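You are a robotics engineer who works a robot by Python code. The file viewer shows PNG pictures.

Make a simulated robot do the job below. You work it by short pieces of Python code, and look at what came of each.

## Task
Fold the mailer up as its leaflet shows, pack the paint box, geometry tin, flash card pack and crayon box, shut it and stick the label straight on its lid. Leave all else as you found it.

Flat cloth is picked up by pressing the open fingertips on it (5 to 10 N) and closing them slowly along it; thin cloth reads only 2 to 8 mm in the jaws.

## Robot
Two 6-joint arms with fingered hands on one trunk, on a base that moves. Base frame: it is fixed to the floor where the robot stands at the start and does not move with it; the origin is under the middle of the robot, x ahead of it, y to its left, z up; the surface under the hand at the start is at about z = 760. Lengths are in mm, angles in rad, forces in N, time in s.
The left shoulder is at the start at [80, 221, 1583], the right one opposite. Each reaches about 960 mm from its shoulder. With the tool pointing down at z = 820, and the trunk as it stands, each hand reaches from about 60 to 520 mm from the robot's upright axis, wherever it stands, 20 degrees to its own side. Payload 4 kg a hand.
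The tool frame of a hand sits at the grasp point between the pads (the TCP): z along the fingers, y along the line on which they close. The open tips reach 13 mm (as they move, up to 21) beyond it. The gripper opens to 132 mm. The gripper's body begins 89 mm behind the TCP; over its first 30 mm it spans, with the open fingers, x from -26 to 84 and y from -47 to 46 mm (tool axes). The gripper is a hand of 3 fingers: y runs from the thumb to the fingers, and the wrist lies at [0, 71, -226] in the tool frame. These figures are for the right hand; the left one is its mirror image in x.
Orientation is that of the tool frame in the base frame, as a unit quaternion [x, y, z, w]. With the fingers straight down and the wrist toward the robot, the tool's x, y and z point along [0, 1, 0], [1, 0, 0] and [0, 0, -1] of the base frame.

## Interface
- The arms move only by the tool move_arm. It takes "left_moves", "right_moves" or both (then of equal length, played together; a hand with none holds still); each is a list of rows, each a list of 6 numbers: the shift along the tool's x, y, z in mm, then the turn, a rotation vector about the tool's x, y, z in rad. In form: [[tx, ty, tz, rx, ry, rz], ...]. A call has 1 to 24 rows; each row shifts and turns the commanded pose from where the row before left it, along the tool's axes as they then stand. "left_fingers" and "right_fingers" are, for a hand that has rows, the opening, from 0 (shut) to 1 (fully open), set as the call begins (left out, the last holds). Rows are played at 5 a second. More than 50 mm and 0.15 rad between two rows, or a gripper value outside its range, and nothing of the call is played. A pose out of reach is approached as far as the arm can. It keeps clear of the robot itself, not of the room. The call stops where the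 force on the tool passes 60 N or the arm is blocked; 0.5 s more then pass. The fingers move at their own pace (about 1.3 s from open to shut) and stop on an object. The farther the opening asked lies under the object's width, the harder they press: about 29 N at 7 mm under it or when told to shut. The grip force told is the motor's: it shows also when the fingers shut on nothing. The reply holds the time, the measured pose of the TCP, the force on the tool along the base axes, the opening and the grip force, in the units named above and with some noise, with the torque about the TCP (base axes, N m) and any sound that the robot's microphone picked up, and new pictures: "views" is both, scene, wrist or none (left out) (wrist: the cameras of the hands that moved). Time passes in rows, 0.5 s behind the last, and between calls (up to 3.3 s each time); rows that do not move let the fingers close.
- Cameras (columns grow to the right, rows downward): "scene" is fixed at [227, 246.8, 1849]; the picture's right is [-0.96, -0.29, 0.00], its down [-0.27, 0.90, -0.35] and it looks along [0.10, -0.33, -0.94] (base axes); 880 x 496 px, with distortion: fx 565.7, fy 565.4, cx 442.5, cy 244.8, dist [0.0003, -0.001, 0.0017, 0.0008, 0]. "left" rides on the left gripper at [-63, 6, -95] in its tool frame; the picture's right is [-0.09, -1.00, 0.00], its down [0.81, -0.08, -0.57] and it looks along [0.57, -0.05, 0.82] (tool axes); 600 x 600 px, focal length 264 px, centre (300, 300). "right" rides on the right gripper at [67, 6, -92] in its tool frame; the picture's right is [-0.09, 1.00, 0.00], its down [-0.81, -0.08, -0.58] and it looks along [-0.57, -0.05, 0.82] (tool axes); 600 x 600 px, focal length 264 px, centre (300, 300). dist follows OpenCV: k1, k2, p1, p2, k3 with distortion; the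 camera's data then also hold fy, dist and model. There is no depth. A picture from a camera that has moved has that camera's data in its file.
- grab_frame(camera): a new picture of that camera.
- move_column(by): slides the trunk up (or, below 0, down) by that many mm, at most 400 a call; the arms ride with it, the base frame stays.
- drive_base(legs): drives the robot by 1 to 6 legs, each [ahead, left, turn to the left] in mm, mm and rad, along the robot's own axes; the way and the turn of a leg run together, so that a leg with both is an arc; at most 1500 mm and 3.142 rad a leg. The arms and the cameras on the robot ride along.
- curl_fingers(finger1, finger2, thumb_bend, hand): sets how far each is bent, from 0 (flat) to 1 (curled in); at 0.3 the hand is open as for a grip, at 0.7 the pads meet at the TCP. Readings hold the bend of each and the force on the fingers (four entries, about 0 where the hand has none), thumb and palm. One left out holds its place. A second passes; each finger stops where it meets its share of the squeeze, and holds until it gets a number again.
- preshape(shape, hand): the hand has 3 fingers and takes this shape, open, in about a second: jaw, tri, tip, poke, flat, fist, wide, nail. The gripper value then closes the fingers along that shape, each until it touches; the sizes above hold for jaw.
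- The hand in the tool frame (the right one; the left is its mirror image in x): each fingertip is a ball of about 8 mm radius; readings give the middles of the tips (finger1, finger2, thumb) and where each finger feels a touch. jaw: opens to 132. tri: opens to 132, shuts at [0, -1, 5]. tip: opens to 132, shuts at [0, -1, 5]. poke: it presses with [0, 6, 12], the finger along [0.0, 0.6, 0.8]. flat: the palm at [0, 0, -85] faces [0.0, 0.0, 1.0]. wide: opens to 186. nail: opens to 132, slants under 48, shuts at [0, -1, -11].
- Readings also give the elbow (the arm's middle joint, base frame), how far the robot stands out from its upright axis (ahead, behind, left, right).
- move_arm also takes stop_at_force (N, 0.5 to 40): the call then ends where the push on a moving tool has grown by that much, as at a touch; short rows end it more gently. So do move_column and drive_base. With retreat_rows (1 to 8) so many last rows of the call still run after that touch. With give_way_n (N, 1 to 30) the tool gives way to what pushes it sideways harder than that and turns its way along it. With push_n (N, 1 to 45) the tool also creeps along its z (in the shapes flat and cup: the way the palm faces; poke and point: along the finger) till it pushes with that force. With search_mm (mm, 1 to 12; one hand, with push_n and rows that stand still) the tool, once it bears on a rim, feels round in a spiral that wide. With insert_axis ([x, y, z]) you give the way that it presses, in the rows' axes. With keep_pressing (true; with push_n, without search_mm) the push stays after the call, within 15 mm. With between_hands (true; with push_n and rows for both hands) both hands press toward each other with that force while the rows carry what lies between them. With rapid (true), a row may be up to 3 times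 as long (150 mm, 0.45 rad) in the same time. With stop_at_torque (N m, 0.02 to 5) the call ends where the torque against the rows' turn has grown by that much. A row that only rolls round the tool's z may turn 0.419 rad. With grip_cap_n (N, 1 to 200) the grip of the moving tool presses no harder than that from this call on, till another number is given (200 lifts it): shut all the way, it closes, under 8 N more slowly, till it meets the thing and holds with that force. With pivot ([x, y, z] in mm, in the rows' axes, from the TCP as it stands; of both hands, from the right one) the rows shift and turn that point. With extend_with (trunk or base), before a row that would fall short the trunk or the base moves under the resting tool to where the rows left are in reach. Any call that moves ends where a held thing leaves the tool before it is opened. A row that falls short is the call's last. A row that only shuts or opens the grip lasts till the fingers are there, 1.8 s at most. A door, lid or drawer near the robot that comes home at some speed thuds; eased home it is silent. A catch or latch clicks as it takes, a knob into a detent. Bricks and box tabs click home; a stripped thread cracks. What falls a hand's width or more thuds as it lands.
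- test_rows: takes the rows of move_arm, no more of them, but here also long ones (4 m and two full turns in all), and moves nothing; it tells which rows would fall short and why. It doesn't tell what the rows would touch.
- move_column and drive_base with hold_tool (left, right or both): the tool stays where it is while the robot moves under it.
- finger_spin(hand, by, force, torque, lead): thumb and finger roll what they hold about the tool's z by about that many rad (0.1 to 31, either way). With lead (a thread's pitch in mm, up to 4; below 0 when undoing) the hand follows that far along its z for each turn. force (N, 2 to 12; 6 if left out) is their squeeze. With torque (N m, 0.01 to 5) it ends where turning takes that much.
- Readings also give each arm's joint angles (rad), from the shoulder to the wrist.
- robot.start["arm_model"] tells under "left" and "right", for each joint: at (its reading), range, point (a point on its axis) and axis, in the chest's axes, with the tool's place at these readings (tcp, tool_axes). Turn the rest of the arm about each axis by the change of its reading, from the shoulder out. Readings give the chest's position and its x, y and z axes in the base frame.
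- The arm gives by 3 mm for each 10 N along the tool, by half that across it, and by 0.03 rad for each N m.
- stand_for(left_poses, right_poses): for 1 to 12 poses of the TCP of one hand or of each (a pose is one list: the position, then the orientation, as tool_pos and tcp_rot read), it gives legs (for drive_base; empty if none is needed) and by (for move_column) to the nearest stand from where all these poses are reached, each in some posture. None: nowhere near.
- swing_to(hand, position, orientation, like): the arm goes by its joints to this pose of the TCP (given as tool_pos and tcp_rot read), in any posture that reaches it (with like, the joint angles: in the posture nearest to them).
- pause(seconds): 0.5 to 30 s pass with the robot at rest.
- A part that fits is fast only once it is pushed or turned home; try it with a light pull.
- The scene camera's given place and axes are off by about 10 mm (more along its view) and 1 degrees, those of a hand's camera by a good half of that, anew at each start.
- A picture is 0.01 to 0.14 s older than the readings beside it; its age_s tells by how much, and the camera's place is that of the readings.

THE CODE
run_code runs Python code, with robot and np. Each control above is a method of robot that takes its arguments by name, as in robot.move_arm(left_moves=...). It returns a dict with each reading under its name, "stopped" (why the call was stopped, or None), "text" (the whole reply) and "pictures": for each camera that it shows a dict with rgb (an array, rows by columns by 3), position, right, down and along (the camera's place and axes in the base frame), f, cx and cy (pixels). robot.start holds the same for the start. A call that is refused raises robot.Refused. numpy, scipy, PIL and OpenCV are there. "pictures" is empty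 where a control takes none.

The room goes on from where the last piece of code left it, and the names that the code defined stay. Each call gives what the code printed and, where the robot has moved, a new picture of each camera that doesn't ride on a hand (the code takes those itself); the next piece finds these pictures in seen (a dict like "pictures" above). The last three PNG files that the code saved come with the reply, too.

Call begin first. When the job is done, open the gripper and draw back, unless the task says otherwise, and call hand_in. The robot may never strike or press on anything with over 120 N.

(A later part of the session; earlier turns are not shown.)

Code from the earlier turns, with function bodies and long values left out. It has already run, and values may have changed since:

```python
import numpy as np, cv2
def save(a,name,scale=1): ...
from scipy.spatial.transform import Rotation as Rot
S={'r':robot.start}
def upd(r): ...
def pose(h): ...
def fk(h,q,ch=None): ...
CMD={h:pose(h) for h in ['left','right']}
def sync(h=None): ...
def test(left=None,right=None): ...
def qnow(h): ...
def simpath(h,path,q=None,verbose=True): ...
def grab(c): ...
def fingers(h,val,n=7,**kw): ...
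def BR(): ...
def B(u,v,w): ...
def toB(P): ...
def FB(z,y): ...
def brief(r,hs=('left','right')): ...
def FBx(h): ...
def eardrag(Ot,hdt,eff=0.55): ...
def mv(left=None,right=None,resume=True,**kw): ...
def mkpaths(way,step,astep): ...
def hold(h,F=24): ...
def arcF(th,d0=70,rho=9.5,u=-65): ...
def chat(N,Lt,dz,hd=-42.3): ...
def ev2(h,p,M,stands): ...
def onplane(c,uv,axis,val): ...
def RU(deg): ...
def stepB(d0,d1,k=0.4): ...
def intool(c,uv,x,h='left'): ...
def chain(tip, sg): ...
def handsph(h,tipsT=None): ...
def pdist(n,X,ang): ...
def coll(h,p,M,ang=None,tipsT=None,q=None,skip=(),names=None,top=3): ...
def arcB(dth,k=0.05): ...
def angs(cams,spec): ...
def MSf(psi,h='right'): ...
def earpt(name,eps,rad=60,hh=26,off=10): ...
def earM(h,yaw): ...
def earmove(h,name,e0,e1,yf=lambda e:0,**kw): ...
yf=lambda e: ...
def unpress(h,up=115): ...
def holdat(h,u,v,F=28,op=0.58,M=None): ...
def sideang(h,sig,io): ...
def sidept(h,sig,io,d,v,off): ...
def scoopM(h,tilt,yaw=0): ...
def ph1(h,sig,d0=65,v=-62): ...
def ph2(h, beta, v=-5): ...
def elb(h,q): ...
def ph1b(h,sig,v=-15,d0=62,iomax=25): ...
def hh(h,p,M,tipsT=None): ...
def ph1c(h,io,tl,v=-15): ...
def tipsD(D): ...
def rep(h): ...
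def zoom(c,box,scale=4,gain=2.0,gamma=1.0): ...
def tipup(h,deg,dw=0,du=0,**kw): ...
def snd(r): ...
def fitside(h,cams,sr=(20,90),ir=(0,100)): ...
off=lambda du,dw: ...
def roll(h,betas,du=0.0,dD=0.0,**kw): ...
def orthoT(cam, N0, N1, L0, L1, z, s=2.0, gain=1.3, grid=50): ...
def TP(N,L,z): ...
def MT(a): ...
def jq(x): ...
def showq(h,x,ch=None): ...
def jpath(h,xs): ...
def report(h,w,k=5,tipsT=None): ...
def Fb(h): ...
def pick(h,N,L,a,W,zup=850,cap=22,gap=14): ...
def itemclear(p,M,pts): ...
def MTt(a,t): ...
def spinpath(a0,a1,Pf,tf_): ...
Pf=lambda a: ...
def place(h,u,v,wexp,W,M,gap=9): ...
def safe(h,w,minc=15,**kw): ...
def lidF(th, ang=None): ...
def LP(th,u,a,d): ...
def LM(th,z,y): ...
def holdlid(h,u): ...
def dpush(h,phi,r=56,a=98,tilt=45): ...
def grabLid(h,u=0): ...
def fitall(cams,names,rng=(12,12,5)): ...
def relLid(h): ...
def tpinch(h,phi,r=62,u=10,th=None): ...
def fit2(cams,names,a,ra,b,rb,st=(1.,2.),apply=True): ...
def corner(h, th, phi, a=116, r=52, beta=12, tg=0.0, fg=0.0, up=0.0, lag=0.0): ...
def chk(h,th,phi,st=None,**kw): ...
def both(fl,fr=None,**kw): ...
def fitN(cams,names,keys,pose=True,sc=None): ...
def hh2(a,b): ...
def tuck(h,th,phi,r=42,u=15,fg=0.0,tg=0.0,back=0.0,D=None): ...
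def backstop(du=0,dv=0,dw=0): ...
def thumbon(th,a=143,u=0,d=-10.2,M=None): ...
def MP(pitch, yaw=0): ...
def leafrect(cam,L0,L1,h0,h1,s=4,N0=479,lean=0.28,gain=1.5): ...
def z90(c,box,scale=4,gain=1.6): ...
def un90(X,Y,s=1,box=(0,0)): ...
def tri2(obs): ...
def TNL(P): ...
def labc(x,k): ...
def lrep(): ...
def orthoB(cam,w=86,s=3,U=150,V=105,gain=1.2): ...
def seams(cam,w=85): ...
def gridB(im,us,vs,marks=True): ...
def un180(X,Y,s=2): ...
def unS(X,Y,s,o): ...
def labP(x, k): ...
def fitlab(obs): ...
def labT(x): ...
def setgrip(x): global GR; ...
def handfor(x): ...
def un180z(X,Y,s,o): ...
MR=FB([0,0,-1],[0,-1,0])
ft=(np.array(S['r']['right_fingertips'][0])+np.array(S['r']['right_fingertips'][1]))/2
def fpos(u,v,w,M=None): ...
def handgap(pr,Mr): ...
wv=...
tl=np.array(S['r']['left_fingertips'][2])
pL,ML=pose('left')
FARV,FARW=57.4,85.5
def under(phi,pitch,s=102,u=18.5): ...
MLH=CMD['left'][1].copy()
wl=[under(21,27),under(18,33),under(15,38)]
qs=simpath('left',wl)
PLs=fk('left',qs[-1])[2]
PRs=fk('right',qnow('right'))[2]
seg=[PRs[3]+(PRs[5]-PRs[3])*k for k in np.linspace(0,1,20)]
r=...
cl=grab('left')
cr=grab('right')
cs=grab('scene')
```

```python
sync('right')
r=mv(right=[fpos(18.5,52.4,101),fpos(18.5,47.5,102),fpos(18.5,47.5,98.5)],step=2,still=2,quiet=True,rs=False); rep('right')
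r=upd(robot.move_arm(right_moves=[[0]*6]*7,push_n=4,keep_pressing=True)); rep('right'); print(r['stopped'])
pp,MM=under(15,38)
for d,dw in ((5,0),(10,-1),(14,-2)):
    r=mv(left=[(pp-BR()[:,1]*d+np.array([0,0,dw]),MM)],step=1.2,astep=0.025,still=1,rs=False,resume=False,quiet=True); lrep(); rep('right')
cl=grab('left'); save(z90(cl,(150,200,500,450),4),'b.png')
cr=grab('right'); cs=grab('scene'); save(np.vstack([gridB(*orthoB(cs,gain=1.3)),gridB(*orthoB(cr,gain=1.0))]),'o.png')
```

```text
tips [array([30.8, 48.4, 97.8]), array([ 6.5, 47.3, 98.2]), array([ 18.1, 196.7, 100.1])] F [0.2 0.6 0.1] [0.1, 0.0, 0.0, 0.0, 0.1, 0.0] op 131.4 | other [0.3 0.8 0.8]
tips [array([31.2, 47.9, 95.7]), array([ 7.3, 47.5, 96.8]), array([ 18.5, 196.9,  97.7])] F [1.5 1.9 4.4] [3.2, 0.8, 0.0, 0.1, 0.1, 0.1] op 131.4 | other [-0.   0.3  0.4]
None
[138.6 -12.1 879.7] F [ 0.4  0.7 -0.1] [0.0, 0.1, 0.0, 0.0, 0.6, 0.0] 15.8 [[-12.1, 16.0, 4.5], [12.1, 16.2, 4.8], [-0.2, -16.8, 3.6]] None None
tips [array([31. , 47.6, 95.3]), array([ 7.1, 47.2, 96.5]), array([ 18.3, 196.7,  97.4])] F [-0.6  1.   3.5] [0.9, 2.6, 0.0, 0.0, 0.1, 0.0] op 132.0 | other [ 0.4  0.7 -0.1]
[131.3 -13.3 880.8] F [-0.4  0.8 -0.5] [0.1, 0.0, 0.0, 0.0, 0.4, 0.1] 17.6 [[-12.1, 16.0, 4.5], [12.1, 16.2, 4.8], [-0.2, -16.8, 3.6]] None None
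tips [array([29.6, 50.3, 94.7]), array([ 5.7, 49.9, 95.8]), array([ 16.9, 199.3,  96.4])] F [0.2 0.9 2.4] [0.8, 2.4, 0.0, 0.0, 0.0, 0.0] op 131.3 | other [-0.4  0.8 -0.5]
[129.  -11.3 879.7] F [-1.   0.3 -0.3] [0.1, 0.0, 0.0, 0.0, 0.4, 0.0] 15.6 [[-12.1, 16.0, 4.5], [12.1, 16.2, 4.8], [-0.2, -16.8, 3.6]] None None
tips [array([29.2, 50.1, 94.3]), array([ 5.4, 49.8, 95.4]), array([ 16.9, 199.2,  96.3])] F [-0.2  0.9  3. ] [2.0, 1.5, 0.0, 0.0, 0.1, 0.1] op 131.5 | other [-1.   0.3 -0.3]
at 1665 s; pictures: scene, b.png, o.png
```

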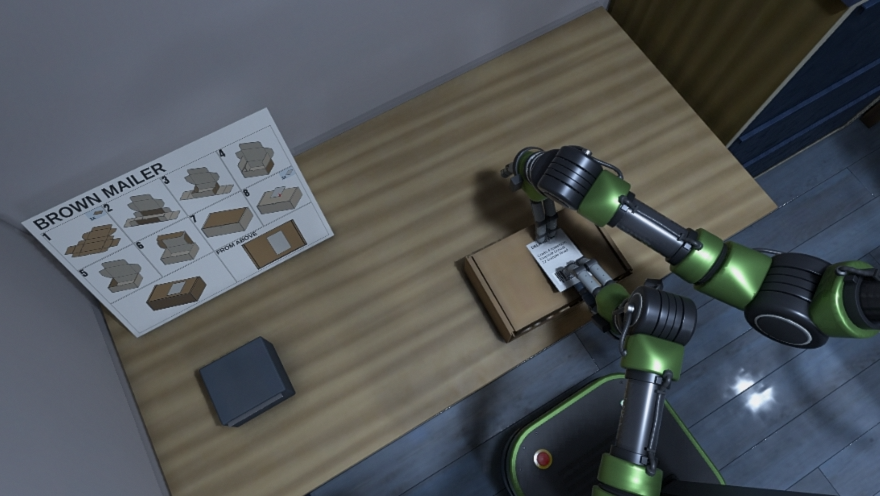

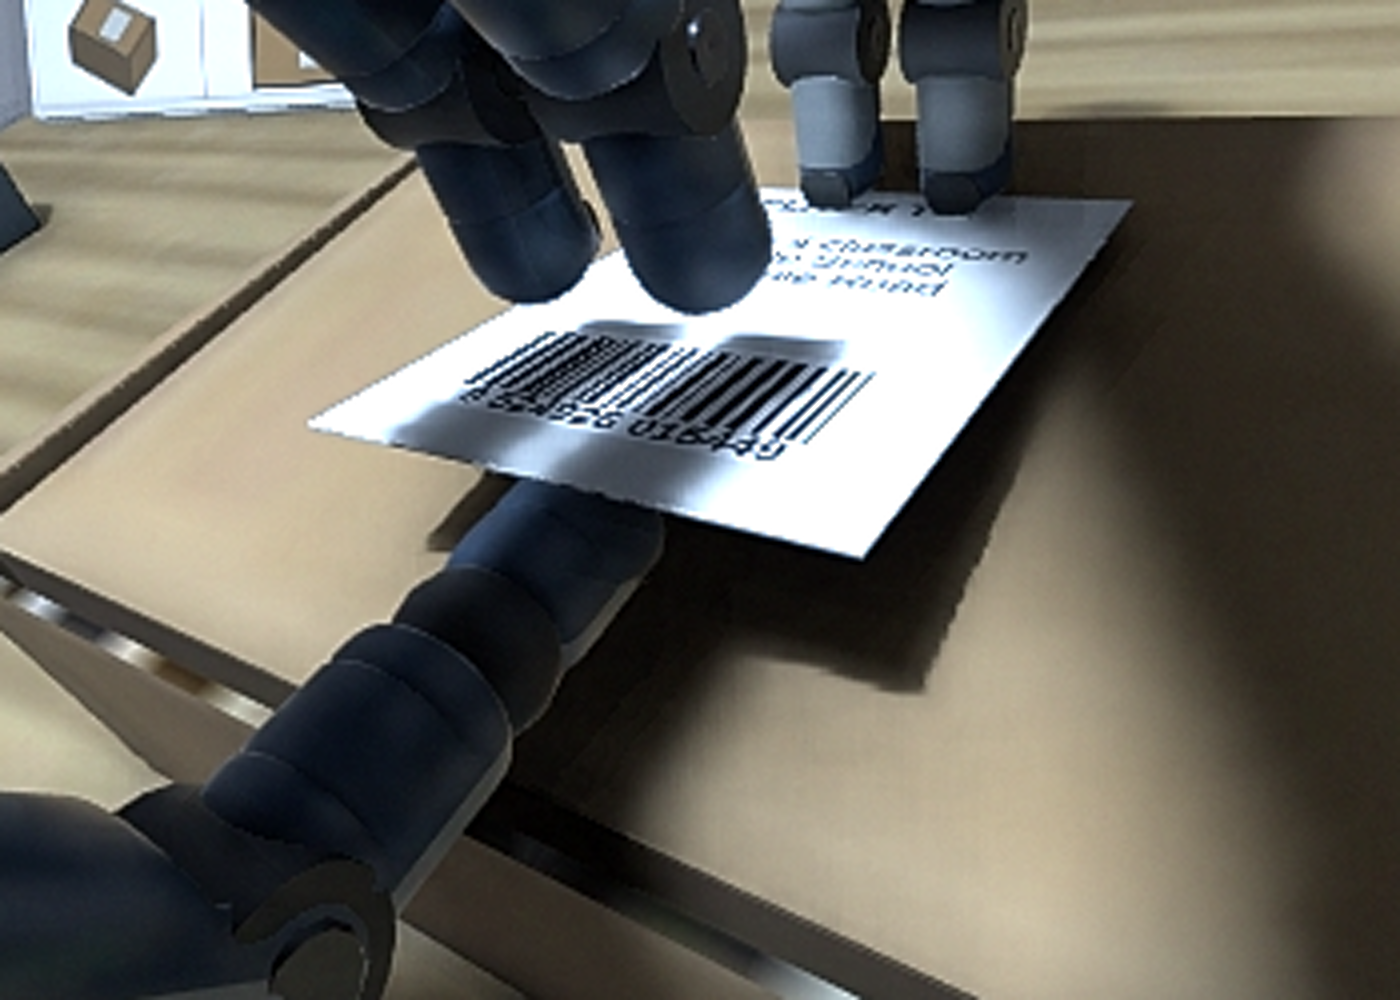

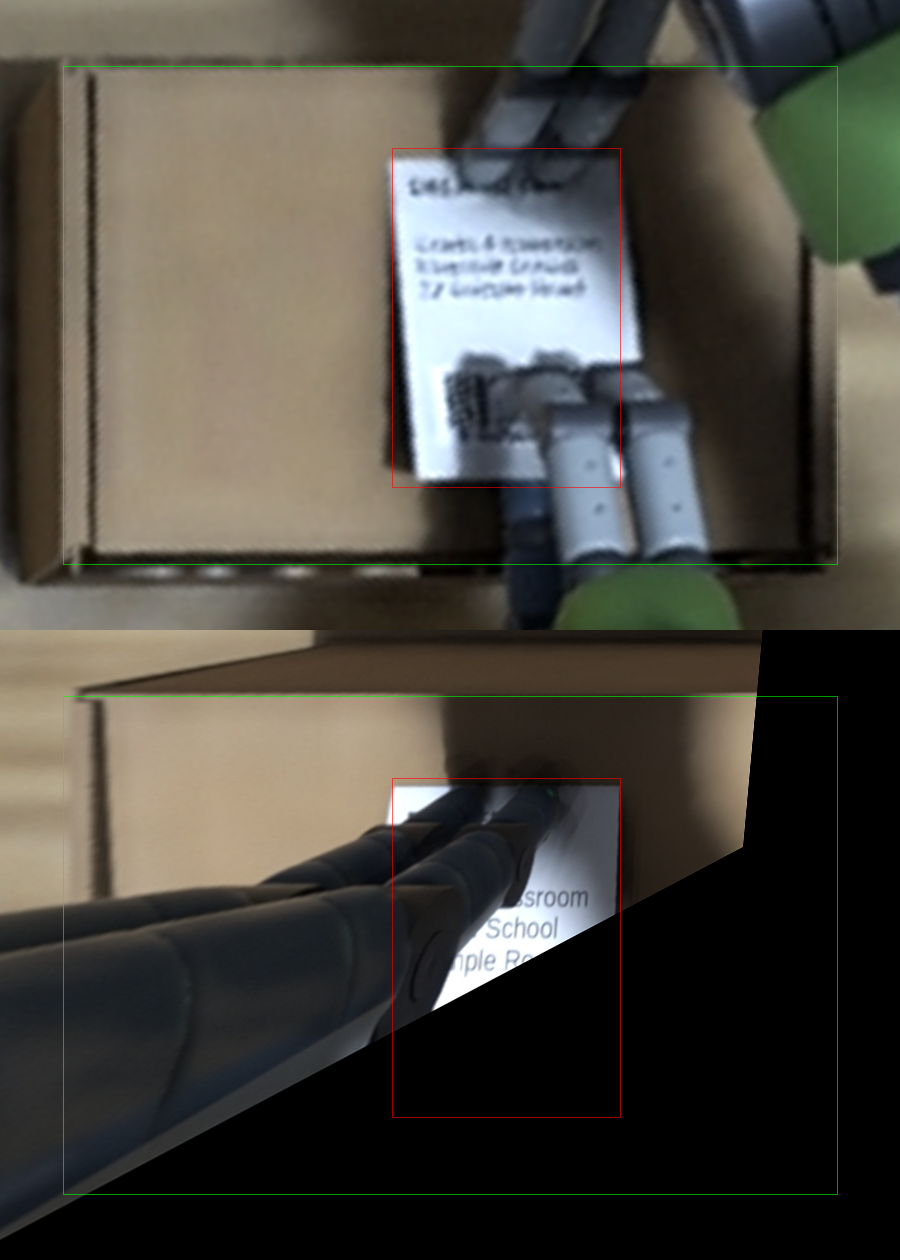

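```python
for d,dw in ((19,-3),(24,-3),(30,-2),(40,2)):
    r=mv(left=[(pp-BR()[:,1]*d+np.array([0,0,dw]),MM)],step=1.7,astep=0.025,still=1,rs=False,resume=False,quiet=True); lrep(); rep('right')
cl=grab('left'); save(z90(cl,(150,150,550,450),3),'b.png')
cr=grab('right'); cs=grab('scene'); save(np.vstack([gridB(*orthoB(cs,w=85,gain=1.3)),gridB(*orthoB(cl,w=85,gain=1.0))]),'o.png')
```

```text
[123.8 -11.6 878.2] F [ 0.1  0.6 -1.5] [0.0, 0.1, 0.0, 0.0, 0.3, 0.0] 15.5 [[-12.1, 16.0, 4.5], [12.1, 16.2, 4.8], [-0.2, -16.8, 3.6]] None None
tips [array([29.6, 48.3, 94. ]), array([ 5.1, 48.5, 94.5]), array([ 17.3, 197.4,  95.4])] F [0.3 0.5 5.1] [1.4, 2.3, 0.0, 0.1, 0.0, 0.0] op 131.8 | other [ 0.1  0.6 -1.5]
[118.9 -12.1 878. ] F [-0.5  0.3  0.2] [0.1, 0.1, 0.0, 0.0, 0.3, 0.1] 16.7 [[-12.1, 16.0, 4.5], [12.1, 16.2, 4.8], [-0.2, -16.8, 3.6]] None None
tips [array([29.6, 48.2, 93.7]), array([ 6. , 48.4, 94.9]), array([ 17.3, 197.3,  95.1])] F [ 0.1 -0.1  2. ] [0.9, 2.3, 0.0, 0.0, 0.1, 0.1] op 131.7 | other [-0.5  0.3  0.2]
[112.5 -11.2 878.5] F [ 0.7 -1.1  1.2] [0.0, 0.0, 0.0, 0.0, 0.0, 0.0] 17.5 [[-12.1, 16.0, 4.5], [12.1, 16.2, 4.8], [-0.2, -16.8, 3.6]] None None
tips [array([30.4, 48.5, 92.9]), array([ 6.4, 48.3, 93.6]), array([ 17.3, 197.1,  94.7])] F [-0.8  0.2  2.9] [2.1, 1.1, 0.0, 0.0, 0.0, 0.0] op 131.9 | other [ 0.7 -1.1  1.2]
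[102.9 -10.7 883.4] F [-0.2 -0.1 -0.2] [0.0, 0.0, 0.0, 0.1, 0.0, 0.0] 17.5 [[-12.1, 16.0, 4.5], [12.1, 16.2, 4.8], [-0.2, -16.8, 3.6]] None None
tips [array([31.5, 47.4, 93.5]), array([ 7. , 48.2, 93.7]), array([ 18.3, 197. ,  94.3])] F [0.1 0.6 4.4] [2.1, 1.7, 0.1, 0.0, 0.0, 0.1] op 131.9 | other [-0.2 -0.1 -0.2]
at 1670 s; pictures: scene, b.png, o.png
```

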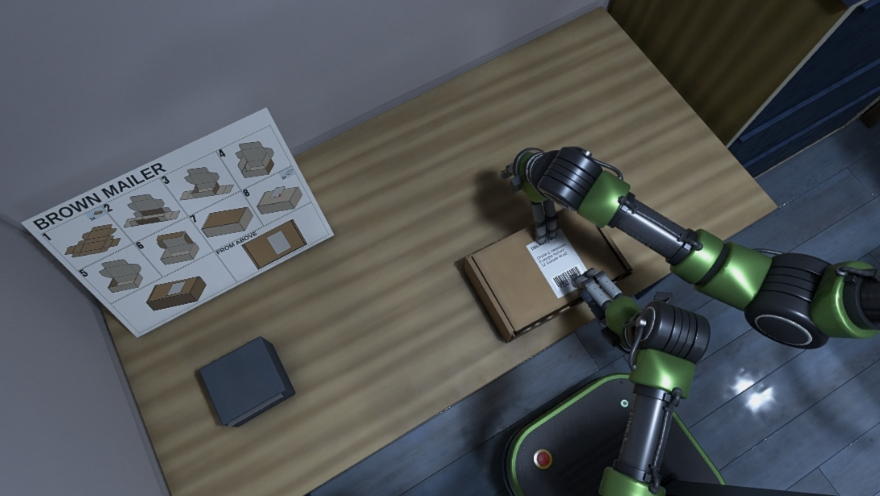

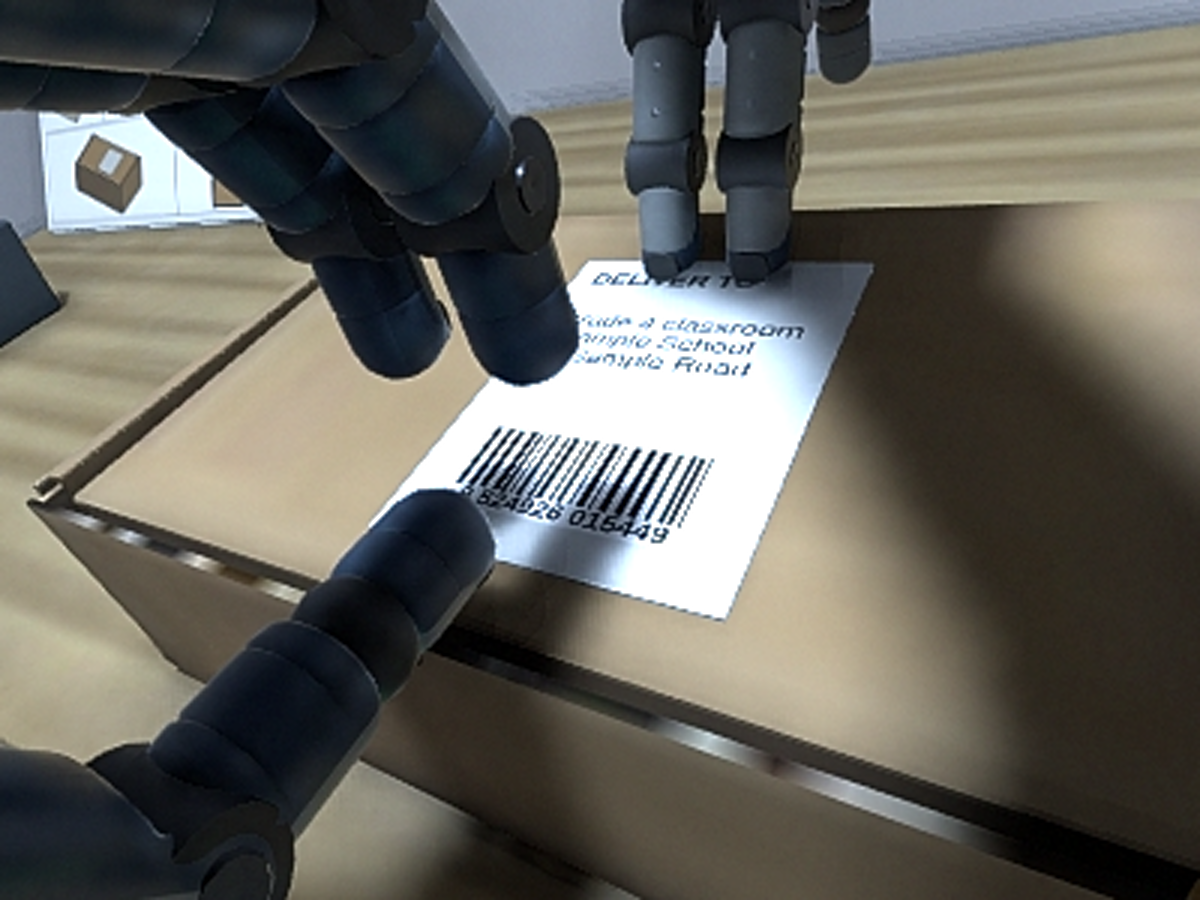

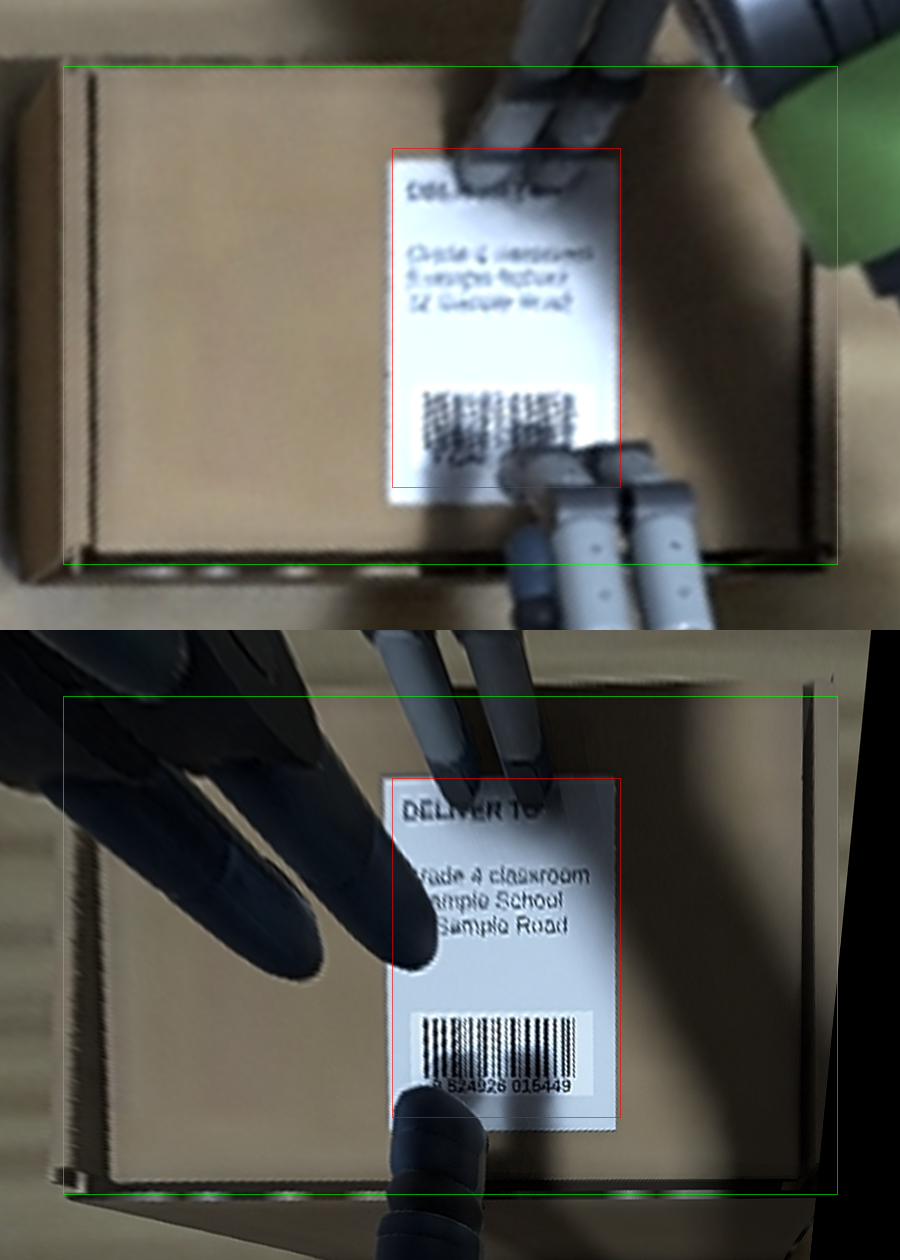

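```python
sync('left')
wl=[(B(-20,-85,150),MP(38,-3)),(B(-140,-40,200),MP(38,-3))]
_=test(left=wl)
r=mv(left=wl,step=12,still=1); rep('right')
sync('right')
r=upd(robot.move_arm(right_moves=[[0]*6]*8,push_n=9)); rep('right'); print(r['stopped'],snd(r)); sync('right')
r=mv(right=[fpos(18,47,110)],step=5,still=1,quiet=True,rs=False); rep('right')
spots=[(17.5,-5)]
_=test(right=[fpos(u,v,w_) for u,v in ((17.5,-5),(0,-48),(36,-48),(36,40),(0,40)) for w_ in (105,90,105)])
cs=grab('scene'); save(gridB(*orthoB(cs,w=84,gain=1.3)),'o.png')
```

```text
every row is in reach
left fingertips at the last pose, as now bent (base frame): [[207.0, -9.0, 968.0], [224.0, 8.0, 968.0], [201.0, 14.0, 943.0]]
l B [-141.7  -40.5  199.7] err [-1.7 -0.5 -0.3] F [-0.5 -0.8 -0.6] open 17.5 ff [0.0, 0.0, 0.0, 0.0, 0.1, 0.1] q [-0.27 -0.38  2.28 -0.04 -1.7   0.21]
tips [array([31.5, 47.2, 93.5]), array([ 7. , 48. , 93.7]), array([ 18.2, 196.8,  94.3])] F [-0.3  0.3  3.6] [1.2, 2.4, 0.0, 0.1, 0.1, 0.0] op 131.4 | other [-0.5 -0.8 -0.6]
tips [array([29. , 47.4, 92.7]), array([ 5.6, 47.9, 93. ]), array([ 16.5, 196.7,  91.9])] F [0.6 0.6 8. ] [4.3, 4.5, 0.1, 0.0, 0.1, 0.0] op 132.2 | other [ 0.6 -0.4  0.6]
None None
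tips [array([ 30.6,  45.9, 104.1]), array([  7.4,  47.2, 105.6]), array([ 19.9, 195.9, 108. ])] F [ 0.6 -0.5  0.2] [0.0, 0.0, 0.0, 0.1, 0.0, 0.0] op 131.7 | other [ 0.3 -0.3  0.8]
every row is in reach
right fingertips at the last pose, as now bent (base frame): [[153.0, -155.0, 858.0], [170.0, -139.0, 859.0], [264.0, -255.0, 863.0]]
at 1677 s; pictures: scene, o.png
```

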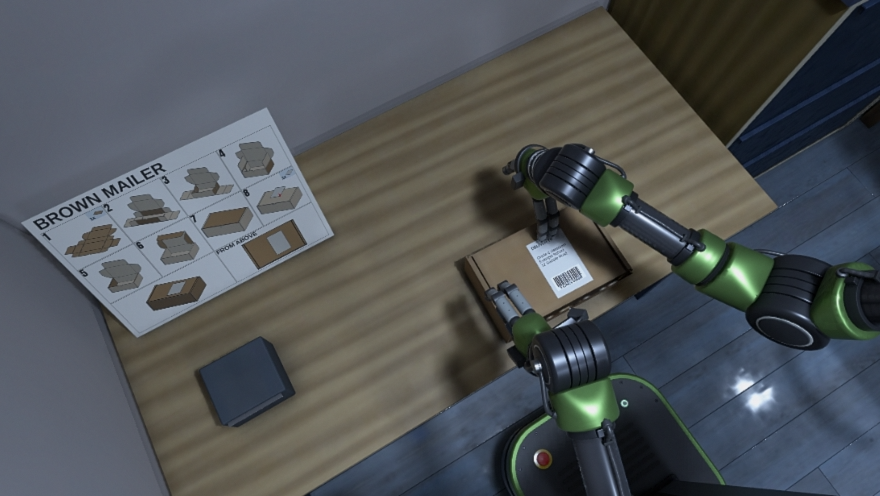

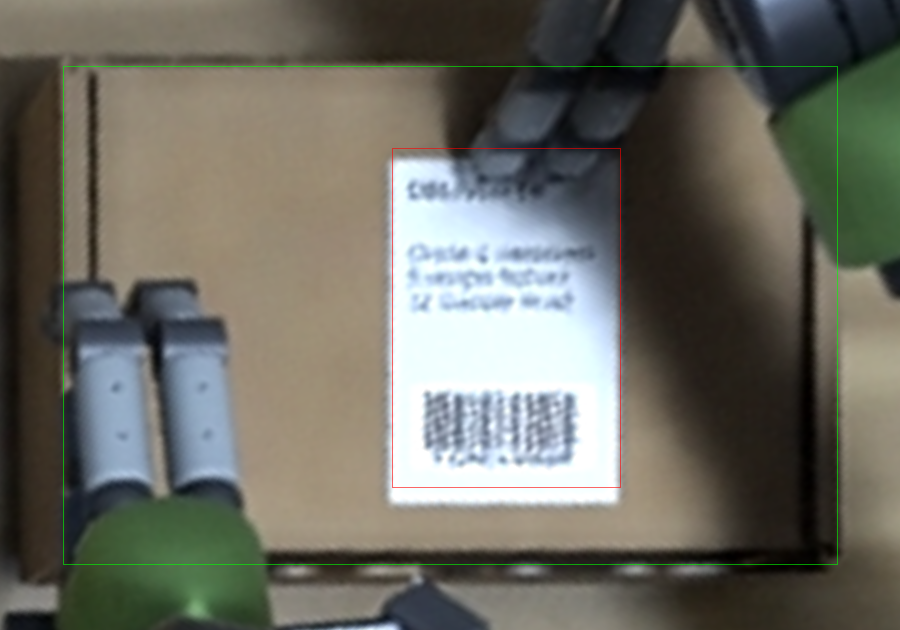

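```python
def dab(u,v,F=8):
    wt=85.3-(83-v)*0.02+9.3
    cur=toB(CMD['right'][0]+CMD['right'][1]@ft)
    r=mv(right=[fpos(cur[0],cur[1],106),fpos(u,v,106),fpos(u,v,wt+2)],step=8,still=1,quiet=True)
    r=upd(robot.move_arm(right_moves=[[0]*6]*10,push_n=F)); print((u,v),r['stopped'],snd(r),end=' '); rep('right'); sync('right')
    p=CMD['right'][0]; r=mv(right=[(p+np.array([0,0,13]),MR)],step=5,still=1,quiet=True,rs=False)
for u,v in ((17.5,-5),(17.5,22),(17.5,-30),(0,-51),(35,-51),(35,-5),(0,-5),(0,42),(35,42)): dab(u,v)
cs=grab('scene'); cl=grab('left'); save(gridB(*orthoB(cs,w=84,gain=1.3)),'o.png')
```

```text
(17.5, -5) None None tips [array([29.2, -3.7, 90.2]), array([ 6. , -3.6, 89.7]), array([ 17.1, 146.4,  89.3])] F [0.4 0.6 7.9] [3.9, 4.0, 0.1, 0.0, 0.0, 0.0] op 131.8 | other [ 0.6 -1.   0.2]
(17.5, 22) None None tips [array([28.8, 21.1, 93.2]), array([ 4.7, 21. , 93.2]), array([ 16.7, 171.6,  90.8])] F [1.7 1.2 7.3] [4.3, 3.9, 0.1, 0.0, 0.1, 0.0] op 131.9 | other [ 0.1  0.3 -0.1]
(17.5, -30) None None tips [array([ 30.5, -30.9,  89.5]), array([  5.9, -31.5,  90.3]), array([ 17.8, 118. ,  88.9])] F [1.6 0.2 9.2] [4.0, 4.6, 0.0, 0.0, 0.0, 0.0] op 132.1 | other [ 0.4 -0.6  1.2]
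(0, -51) None None tips [array([ 12.1, -50.5,  89.3]), array([-11.8, -50.9,  89.6]), array([ 0.4, 99.1, 88.4])] F [ 0.4 -0.6  9.3] [5.2, 4.1, 0.1, 0.1, 0.1, 0.1] op 132.0 | other [-0.6 -0.4 -0.8]
(35, -51) None None tips [array([ 46.7, -49.5,  90.1]), array([ 22.8, -49.6,  89.6]), array([34.1, 99.1, 88.4])] F [ 1.7 -1.6  8.8] [4.5, 3.8, 0.1, 0.0, 0.0, 0.0] op 132.1 | other [-1.   0.7 -0.4]
(35, -5) None None tips [array([45.5, -5.4, 91. ]), array([21. , -5.1, 90.5]), array([ 33.3, 144.9,  88.8])] F [ 0.9 -0.8  8.5] [5.3, 3.3, 0.0, 0.1, 0.0, 0.0] op 132.1 | other [-0.4  0.2  0.2]
(0, -5) None None tips [array([ 9.6, -5.3, 89.9]), array([-14.3,  -5.5,  90. ]), array([ -2.2, 144.4,  88.7])] F [ 0.2 -1.1  7.8] [4.4, 3.8, 0.0, 0.0, 0.0, 0.0] op 131.8 | other [-0.2 -0.2  0.6]
(0, 42) None None tips [array([12.1, 41.3, 91.9]), array([-11.9,  41.3,  91.6]), array([ -0.4, 191.3,  89.4])] F [ 1.1 -0.6  8.2] [4.4, 3.7, 0.1, 0.0, 0.0, 0.0] op 132.2 | other [-0.7  1.  -1. ]
(35, 42) None None tips [array([47.1, 41.4, 92. ]), array([23.5, 41.9, 92.2]), array([ 35.1, 192.2,  90.5])] F [-0.6  0.1  8.5] [4.8, 3.1, 0.0, 0.1, 0.0, 0.0] op 131.9 | other [-0.1 -0.3 -0.1]
at 1732 s; pictures: scene, o.png
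```

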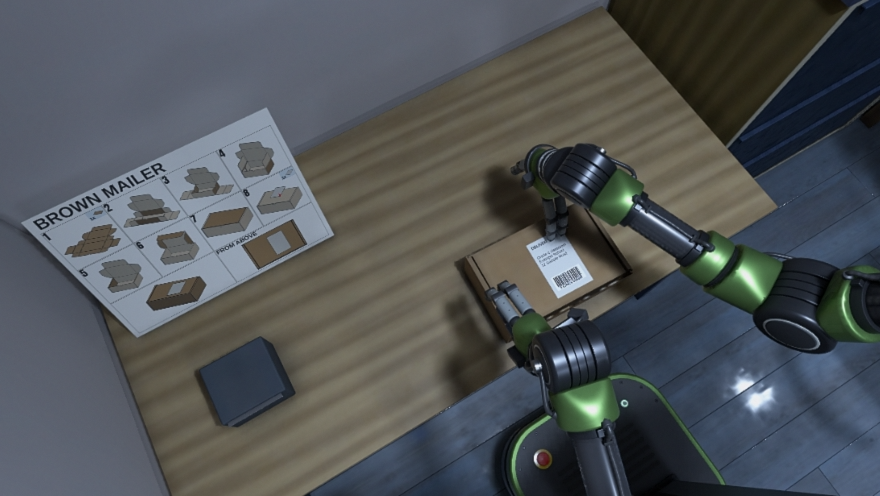

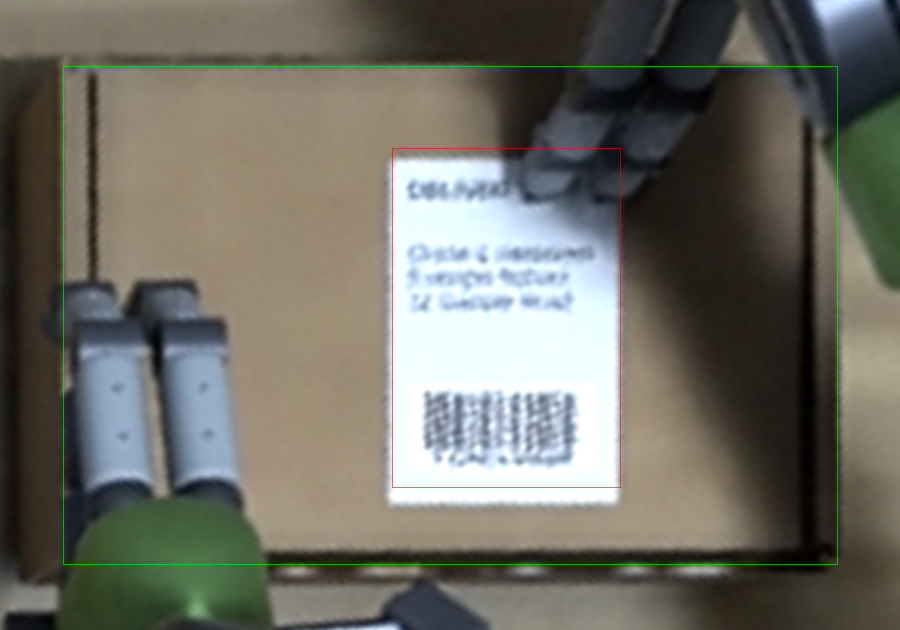

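```python
t_=np.radians(33); MS=FB([-np.sin(t_),0,-np.cos(t_)],[0,-1,0]); f1=np.array(S['r']['right_fingertips'][0])
def f1pos(u,v,w): return B(u,v,w)-MS@f1,MS
w1=[fpos(30,10,125),f1pos(20,-8,120),f1pos(20,-8,96)]
_=test(right=w1+[f1pos(20,0,88)]); print(coll('right',*f1pos(20,-8,90),skip=('f1',)))
r=mv(right=w1,step=8,astep=0.06,still=2); rep('right')
cl0=grab('left'); cs0=grab('scene')
r=upd(robot.move_arm(right_moves=[[0]*6]*12,push_n=3)); rep('right'); sync('right')
r=upd(robot.pause(seconds=1.5)); print('mean',FBx('right').round(2))
cl0=grab('left'); cr0=grab('right')
dv=CMD['right'][1].T@BR()[:,1]
r=upd(robot.move_arm(right_moves=[[*(dv*0.6),0,0,0]]*10+[[0]*6]*4,push_n=3)); rep('right'); sync('right')
cl=grab('left'); cs=grab('scene'); cr=grab('right')
save(np.vstack([gridB(*orthoB(cs0,w=82,gain=1.3)),gridB(*orthoB(cs,w=82,gain=1.3))]),'o.png')
save(np.hstack([z90(cl0,(350,150,600,450),3),z90(cl,(350,150,600,450),3)]),'b.png')
```

```text
every row is in reach
right fingertips at the last pose, as now bent (base frame): [[119.0, -132.0, 842.0], [134.0, -118.0, 855.0], [229.0, -232.0, 851.0]]
[(9, 'Lid', 'f2_9'), (43, 'PR', 'cam'), (44, 'DR', 'cam')]
r B [ 12.   64.6 108.2] err [-0.4 -1.   1.1] F [-0.4  0.2 -0.1] open 131.9 ff [0.0, 0.0, 0.0, 0.0, 0.0, 0.0] q [-0.25  0.01  1.65  0.26 -0.81 -2.7 ]
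tips [array([17.4, -9.4, 95.9]), array([ -1.7,  -8.2, 110.8]), array([  9.9, 139.7, 104.8])] F [-0.4  0.2 -0.1] [0.0, 0.0, 0.0, 0.0, 0.0, 0.0] op 131.9 | other [-1.   0.4  0.3]
tips [array([14.5, -9.1, 91.2]), array([ -5.6,  -7.4, 104.9]), array([  5.8, 140.5,  97.9])] F [0.2 0.8 1.7] [2.7, 0.1, 0.0, 0.1, 0.0, 0.0] op 131.8 | other [ 0.2  0.2 -0.2]
mean [ 0.02 -1.13  2.8 ]
tips [array([15. , -1.2, 91.7]), array([ -5.8,  -1. , 105.6]), array([  5.5, 146.9,  98.2])] F [ 1.  -2.5  3.3] [3.9, 0.0, 0.0, 0.1, 0.0, 0.1] op 131.3 | other [-0.2  1.   0.1]
at 1743 s; pictures: scene, o.png, b.png
```

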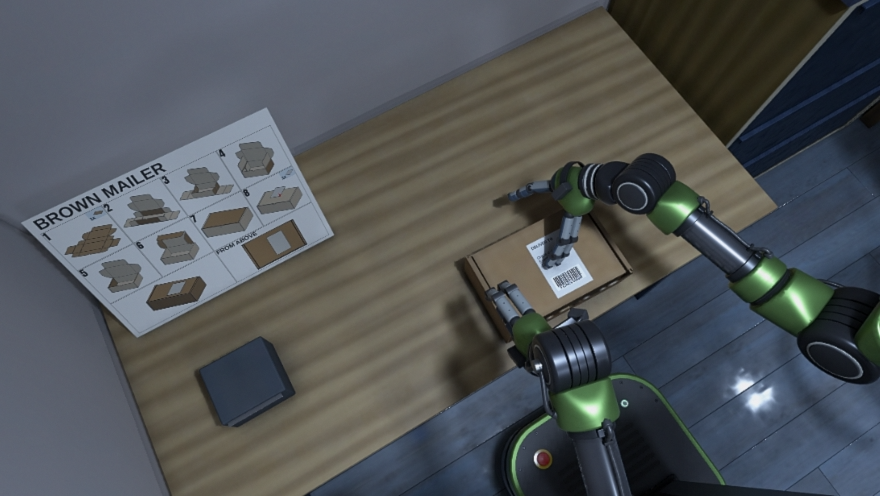

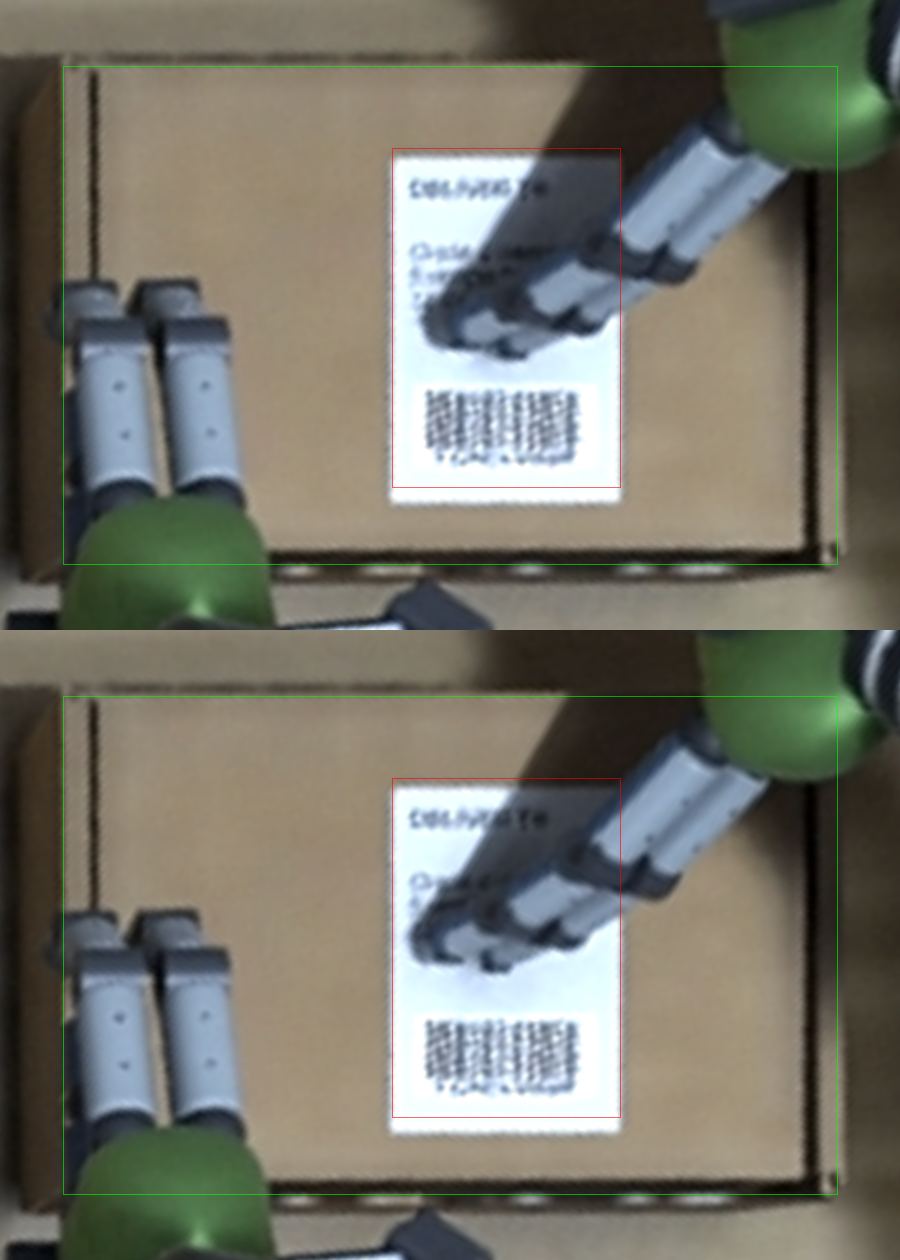

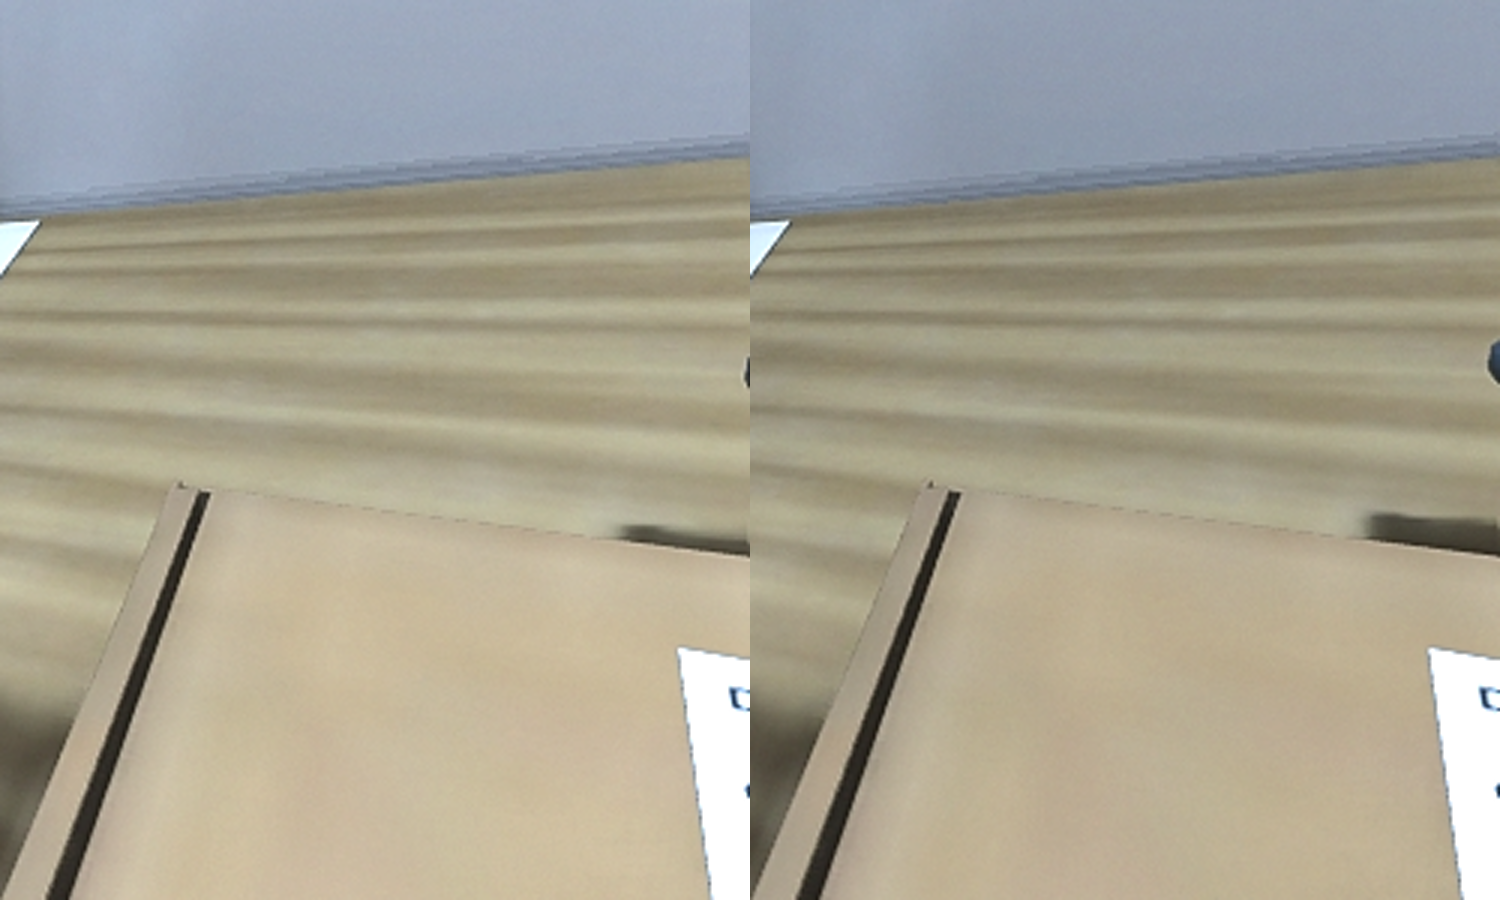

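```python
p=CMD['right'][0]
r=mv(right=[(p+np.array([0,0,25]),MS)],step=5,rs=False,quiet=True)
w1=[f1pos(120,-20,190),f1pos(230,-70,150)]; _=test(right=w1)
r=safe('right',w1,minc=12,still=3); brief(r,['right'])
wl=[(B(-150,-60,215),MP(38,-3)),(B(-215,-30,170),MP(30,-65))]; _=test(left=wl)
cr=grab('right'); save(zoom(cr,(0,0,600,600),2,1.0),'r.png')
cs=grab('scene'); save(zoom(cs,(430,170,660,360),5,1.4),'s.png')
```

```text
right hand would fall short: row 2 (row 2: joint 6 at its end (1 is at the shoulder); short by 80.0 mm and 0.0 rad; another posture of the arm reaches the last pose; with extend_with the robot looks for a place from which the rows are in reach)
right fingertips at the last pose, as now bent (base frame): [[-80.0, -226.0, 906.0], [-65.0, -212.0, 919.0], [30.0, -326.0, 915.0]]
IK FAIL right 8 12 [  34. -254.  940.] 3.4 0.035 [ 0.15 -0.11  2.    0.5  -1.19 -3.  ]
Traceback (most recent call last):
  File "code245", line 4, in <module>
    r=safe('right',w1,minc=12,still=3); brief(r,['right'])
  File "code166", line 4, in safe
    assert qs is not None
           ^^^^^^^^^^^^^^
AssertionError
at 1745 s; pictures: scene
```

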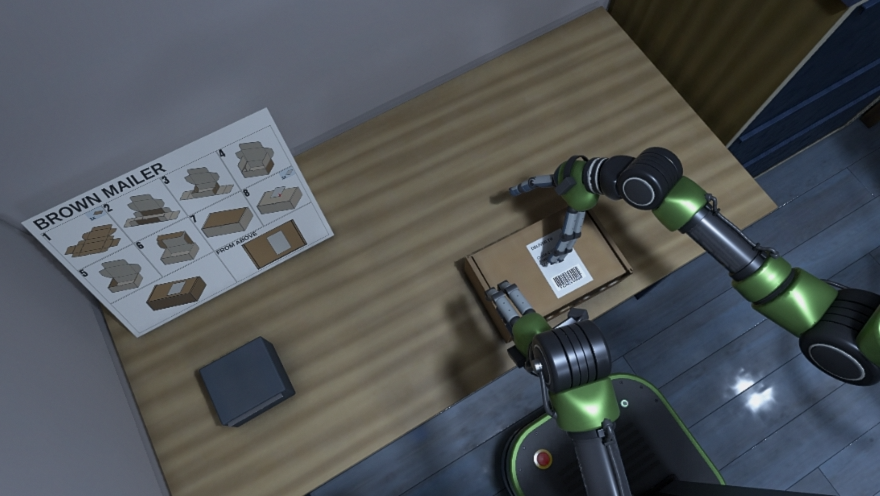

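```python
w1=[(B(70,30,190),FB([-0.2,0,-1],[0,-1,0])),(B(170,-30,190),FB([0,0.05,-1],[0.25,-1,0]))]; _=test(right=w1)
r=safe('right',w1,minc=12,still=3); brief(r,['right'])
wl=[(B(-150,-60,215),MP(38,-3)),(B(-215,-30,170),MP(30,-65))]; _=test(left=wl)
cr=grab('right'); save(zoom(cr,(50,100,550,500),2.5,1.1),'r.png')
cs=grab('scene'); save(zoom(cs,(430,170,660,360),5,1.4),'s.png')
```

```text
right hand would fall short: row 2 (row 2: joint 6 at its end (1 is at the shoulder); short by 26.0 mm and 0.07 rad; no clear posture reaches the last pose from here; it does with the base 100.0 mm ahead and 0.0 to the left; it does with the tool turned by [-0.262, -0.052, 0.0] rad about the base axes; with extend_with the robot looks for a place from which the rows are in reach)
right fingertips at the last pose, as now bent (base frame): [[-78.0, -184.0, 937.0], [-65.0, -165.0, 937.0], [54.0, -253.0, 946.0]]
IK FAIL right 7 9 [  14. -209.  949.] 2.6 0.025 [-0.24 -0.2   2.19 -0.08 -1.25 -3.  ]
Traceback (most recent call last):
  File "code246", line 2, in <module>
    r=safe('right',w1,minc=12,still=3); brief(r,['right'])
  File "code166", line 4, in safe
    assert qs is not None
           ^^^^^^^^^^^^^^
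AssertionError
at 1745 s; pictures: scene
```

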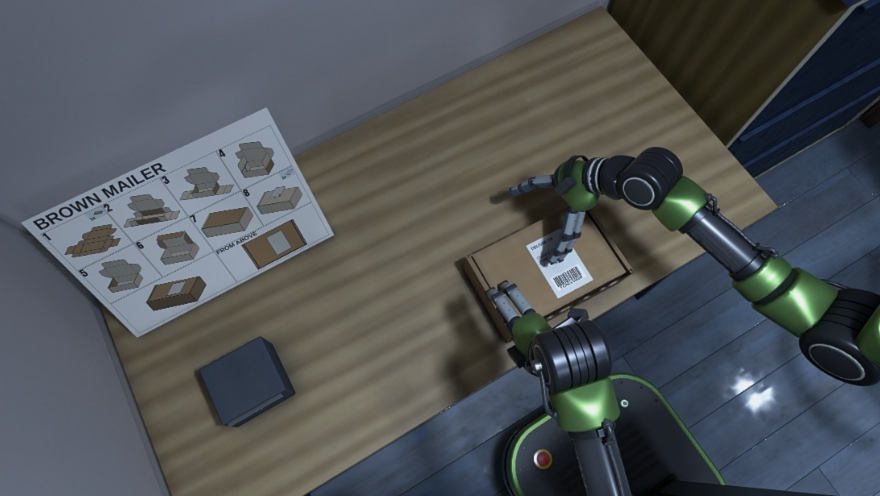

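```python
w1=[(B(70,30,190),FB([-0.2,0,-1],[0,-1,0])),(B(175,-25,175),FB([0,0.05,-1],[-0.3,-1,0]))]; _=test(right=w1)
r=safe('right',w1,minc=12,still=3); brief(r,['right'])
wl=[(B(-150,-60,215),MP(38,-3)),(B(-215,-30,170),MP(30,-65))]; _=test(left=wl)
cr=grab('right'); save(zoom(cr,(50,100,550,500),2.5,1.1),'r.png')
cs=grab('scene'); save(zoom(cs,(430,170,660,360),5,1.4),'s.png')
```

```text
every row is in reach
right fingertips at the last pose, as now bent (base frame): [[-54.0, -160.0, 922.0], [-32.0, -150.0, 922.0], [25.0, -287.0, 931.0]]
safe (39, 'Lid', 'f1_9') 170 table5 q [-0.29 -0.22  2.16 -0.42 -1.33 -2.52]
r B [174.6 -26.7 172.6] err [-0.4 -1.7 -2.4] F [0.  0.  0.5] open 132.1 ff [0.0, 0.0, 0.0, 0.0, 0.0, 0.1] q [-0.3  -0.23  2.17 -0.43 -1.31 -2.5 ]
every row is in reach
left fingertips at the last pose, as now bent (base frame): [[252.0, 46.0, 939.0], [275.0, 39.0, 939.0], [269.0, 59.0, 911.0]]
at 1748 s; pictures: scene, r.png, s.png
```

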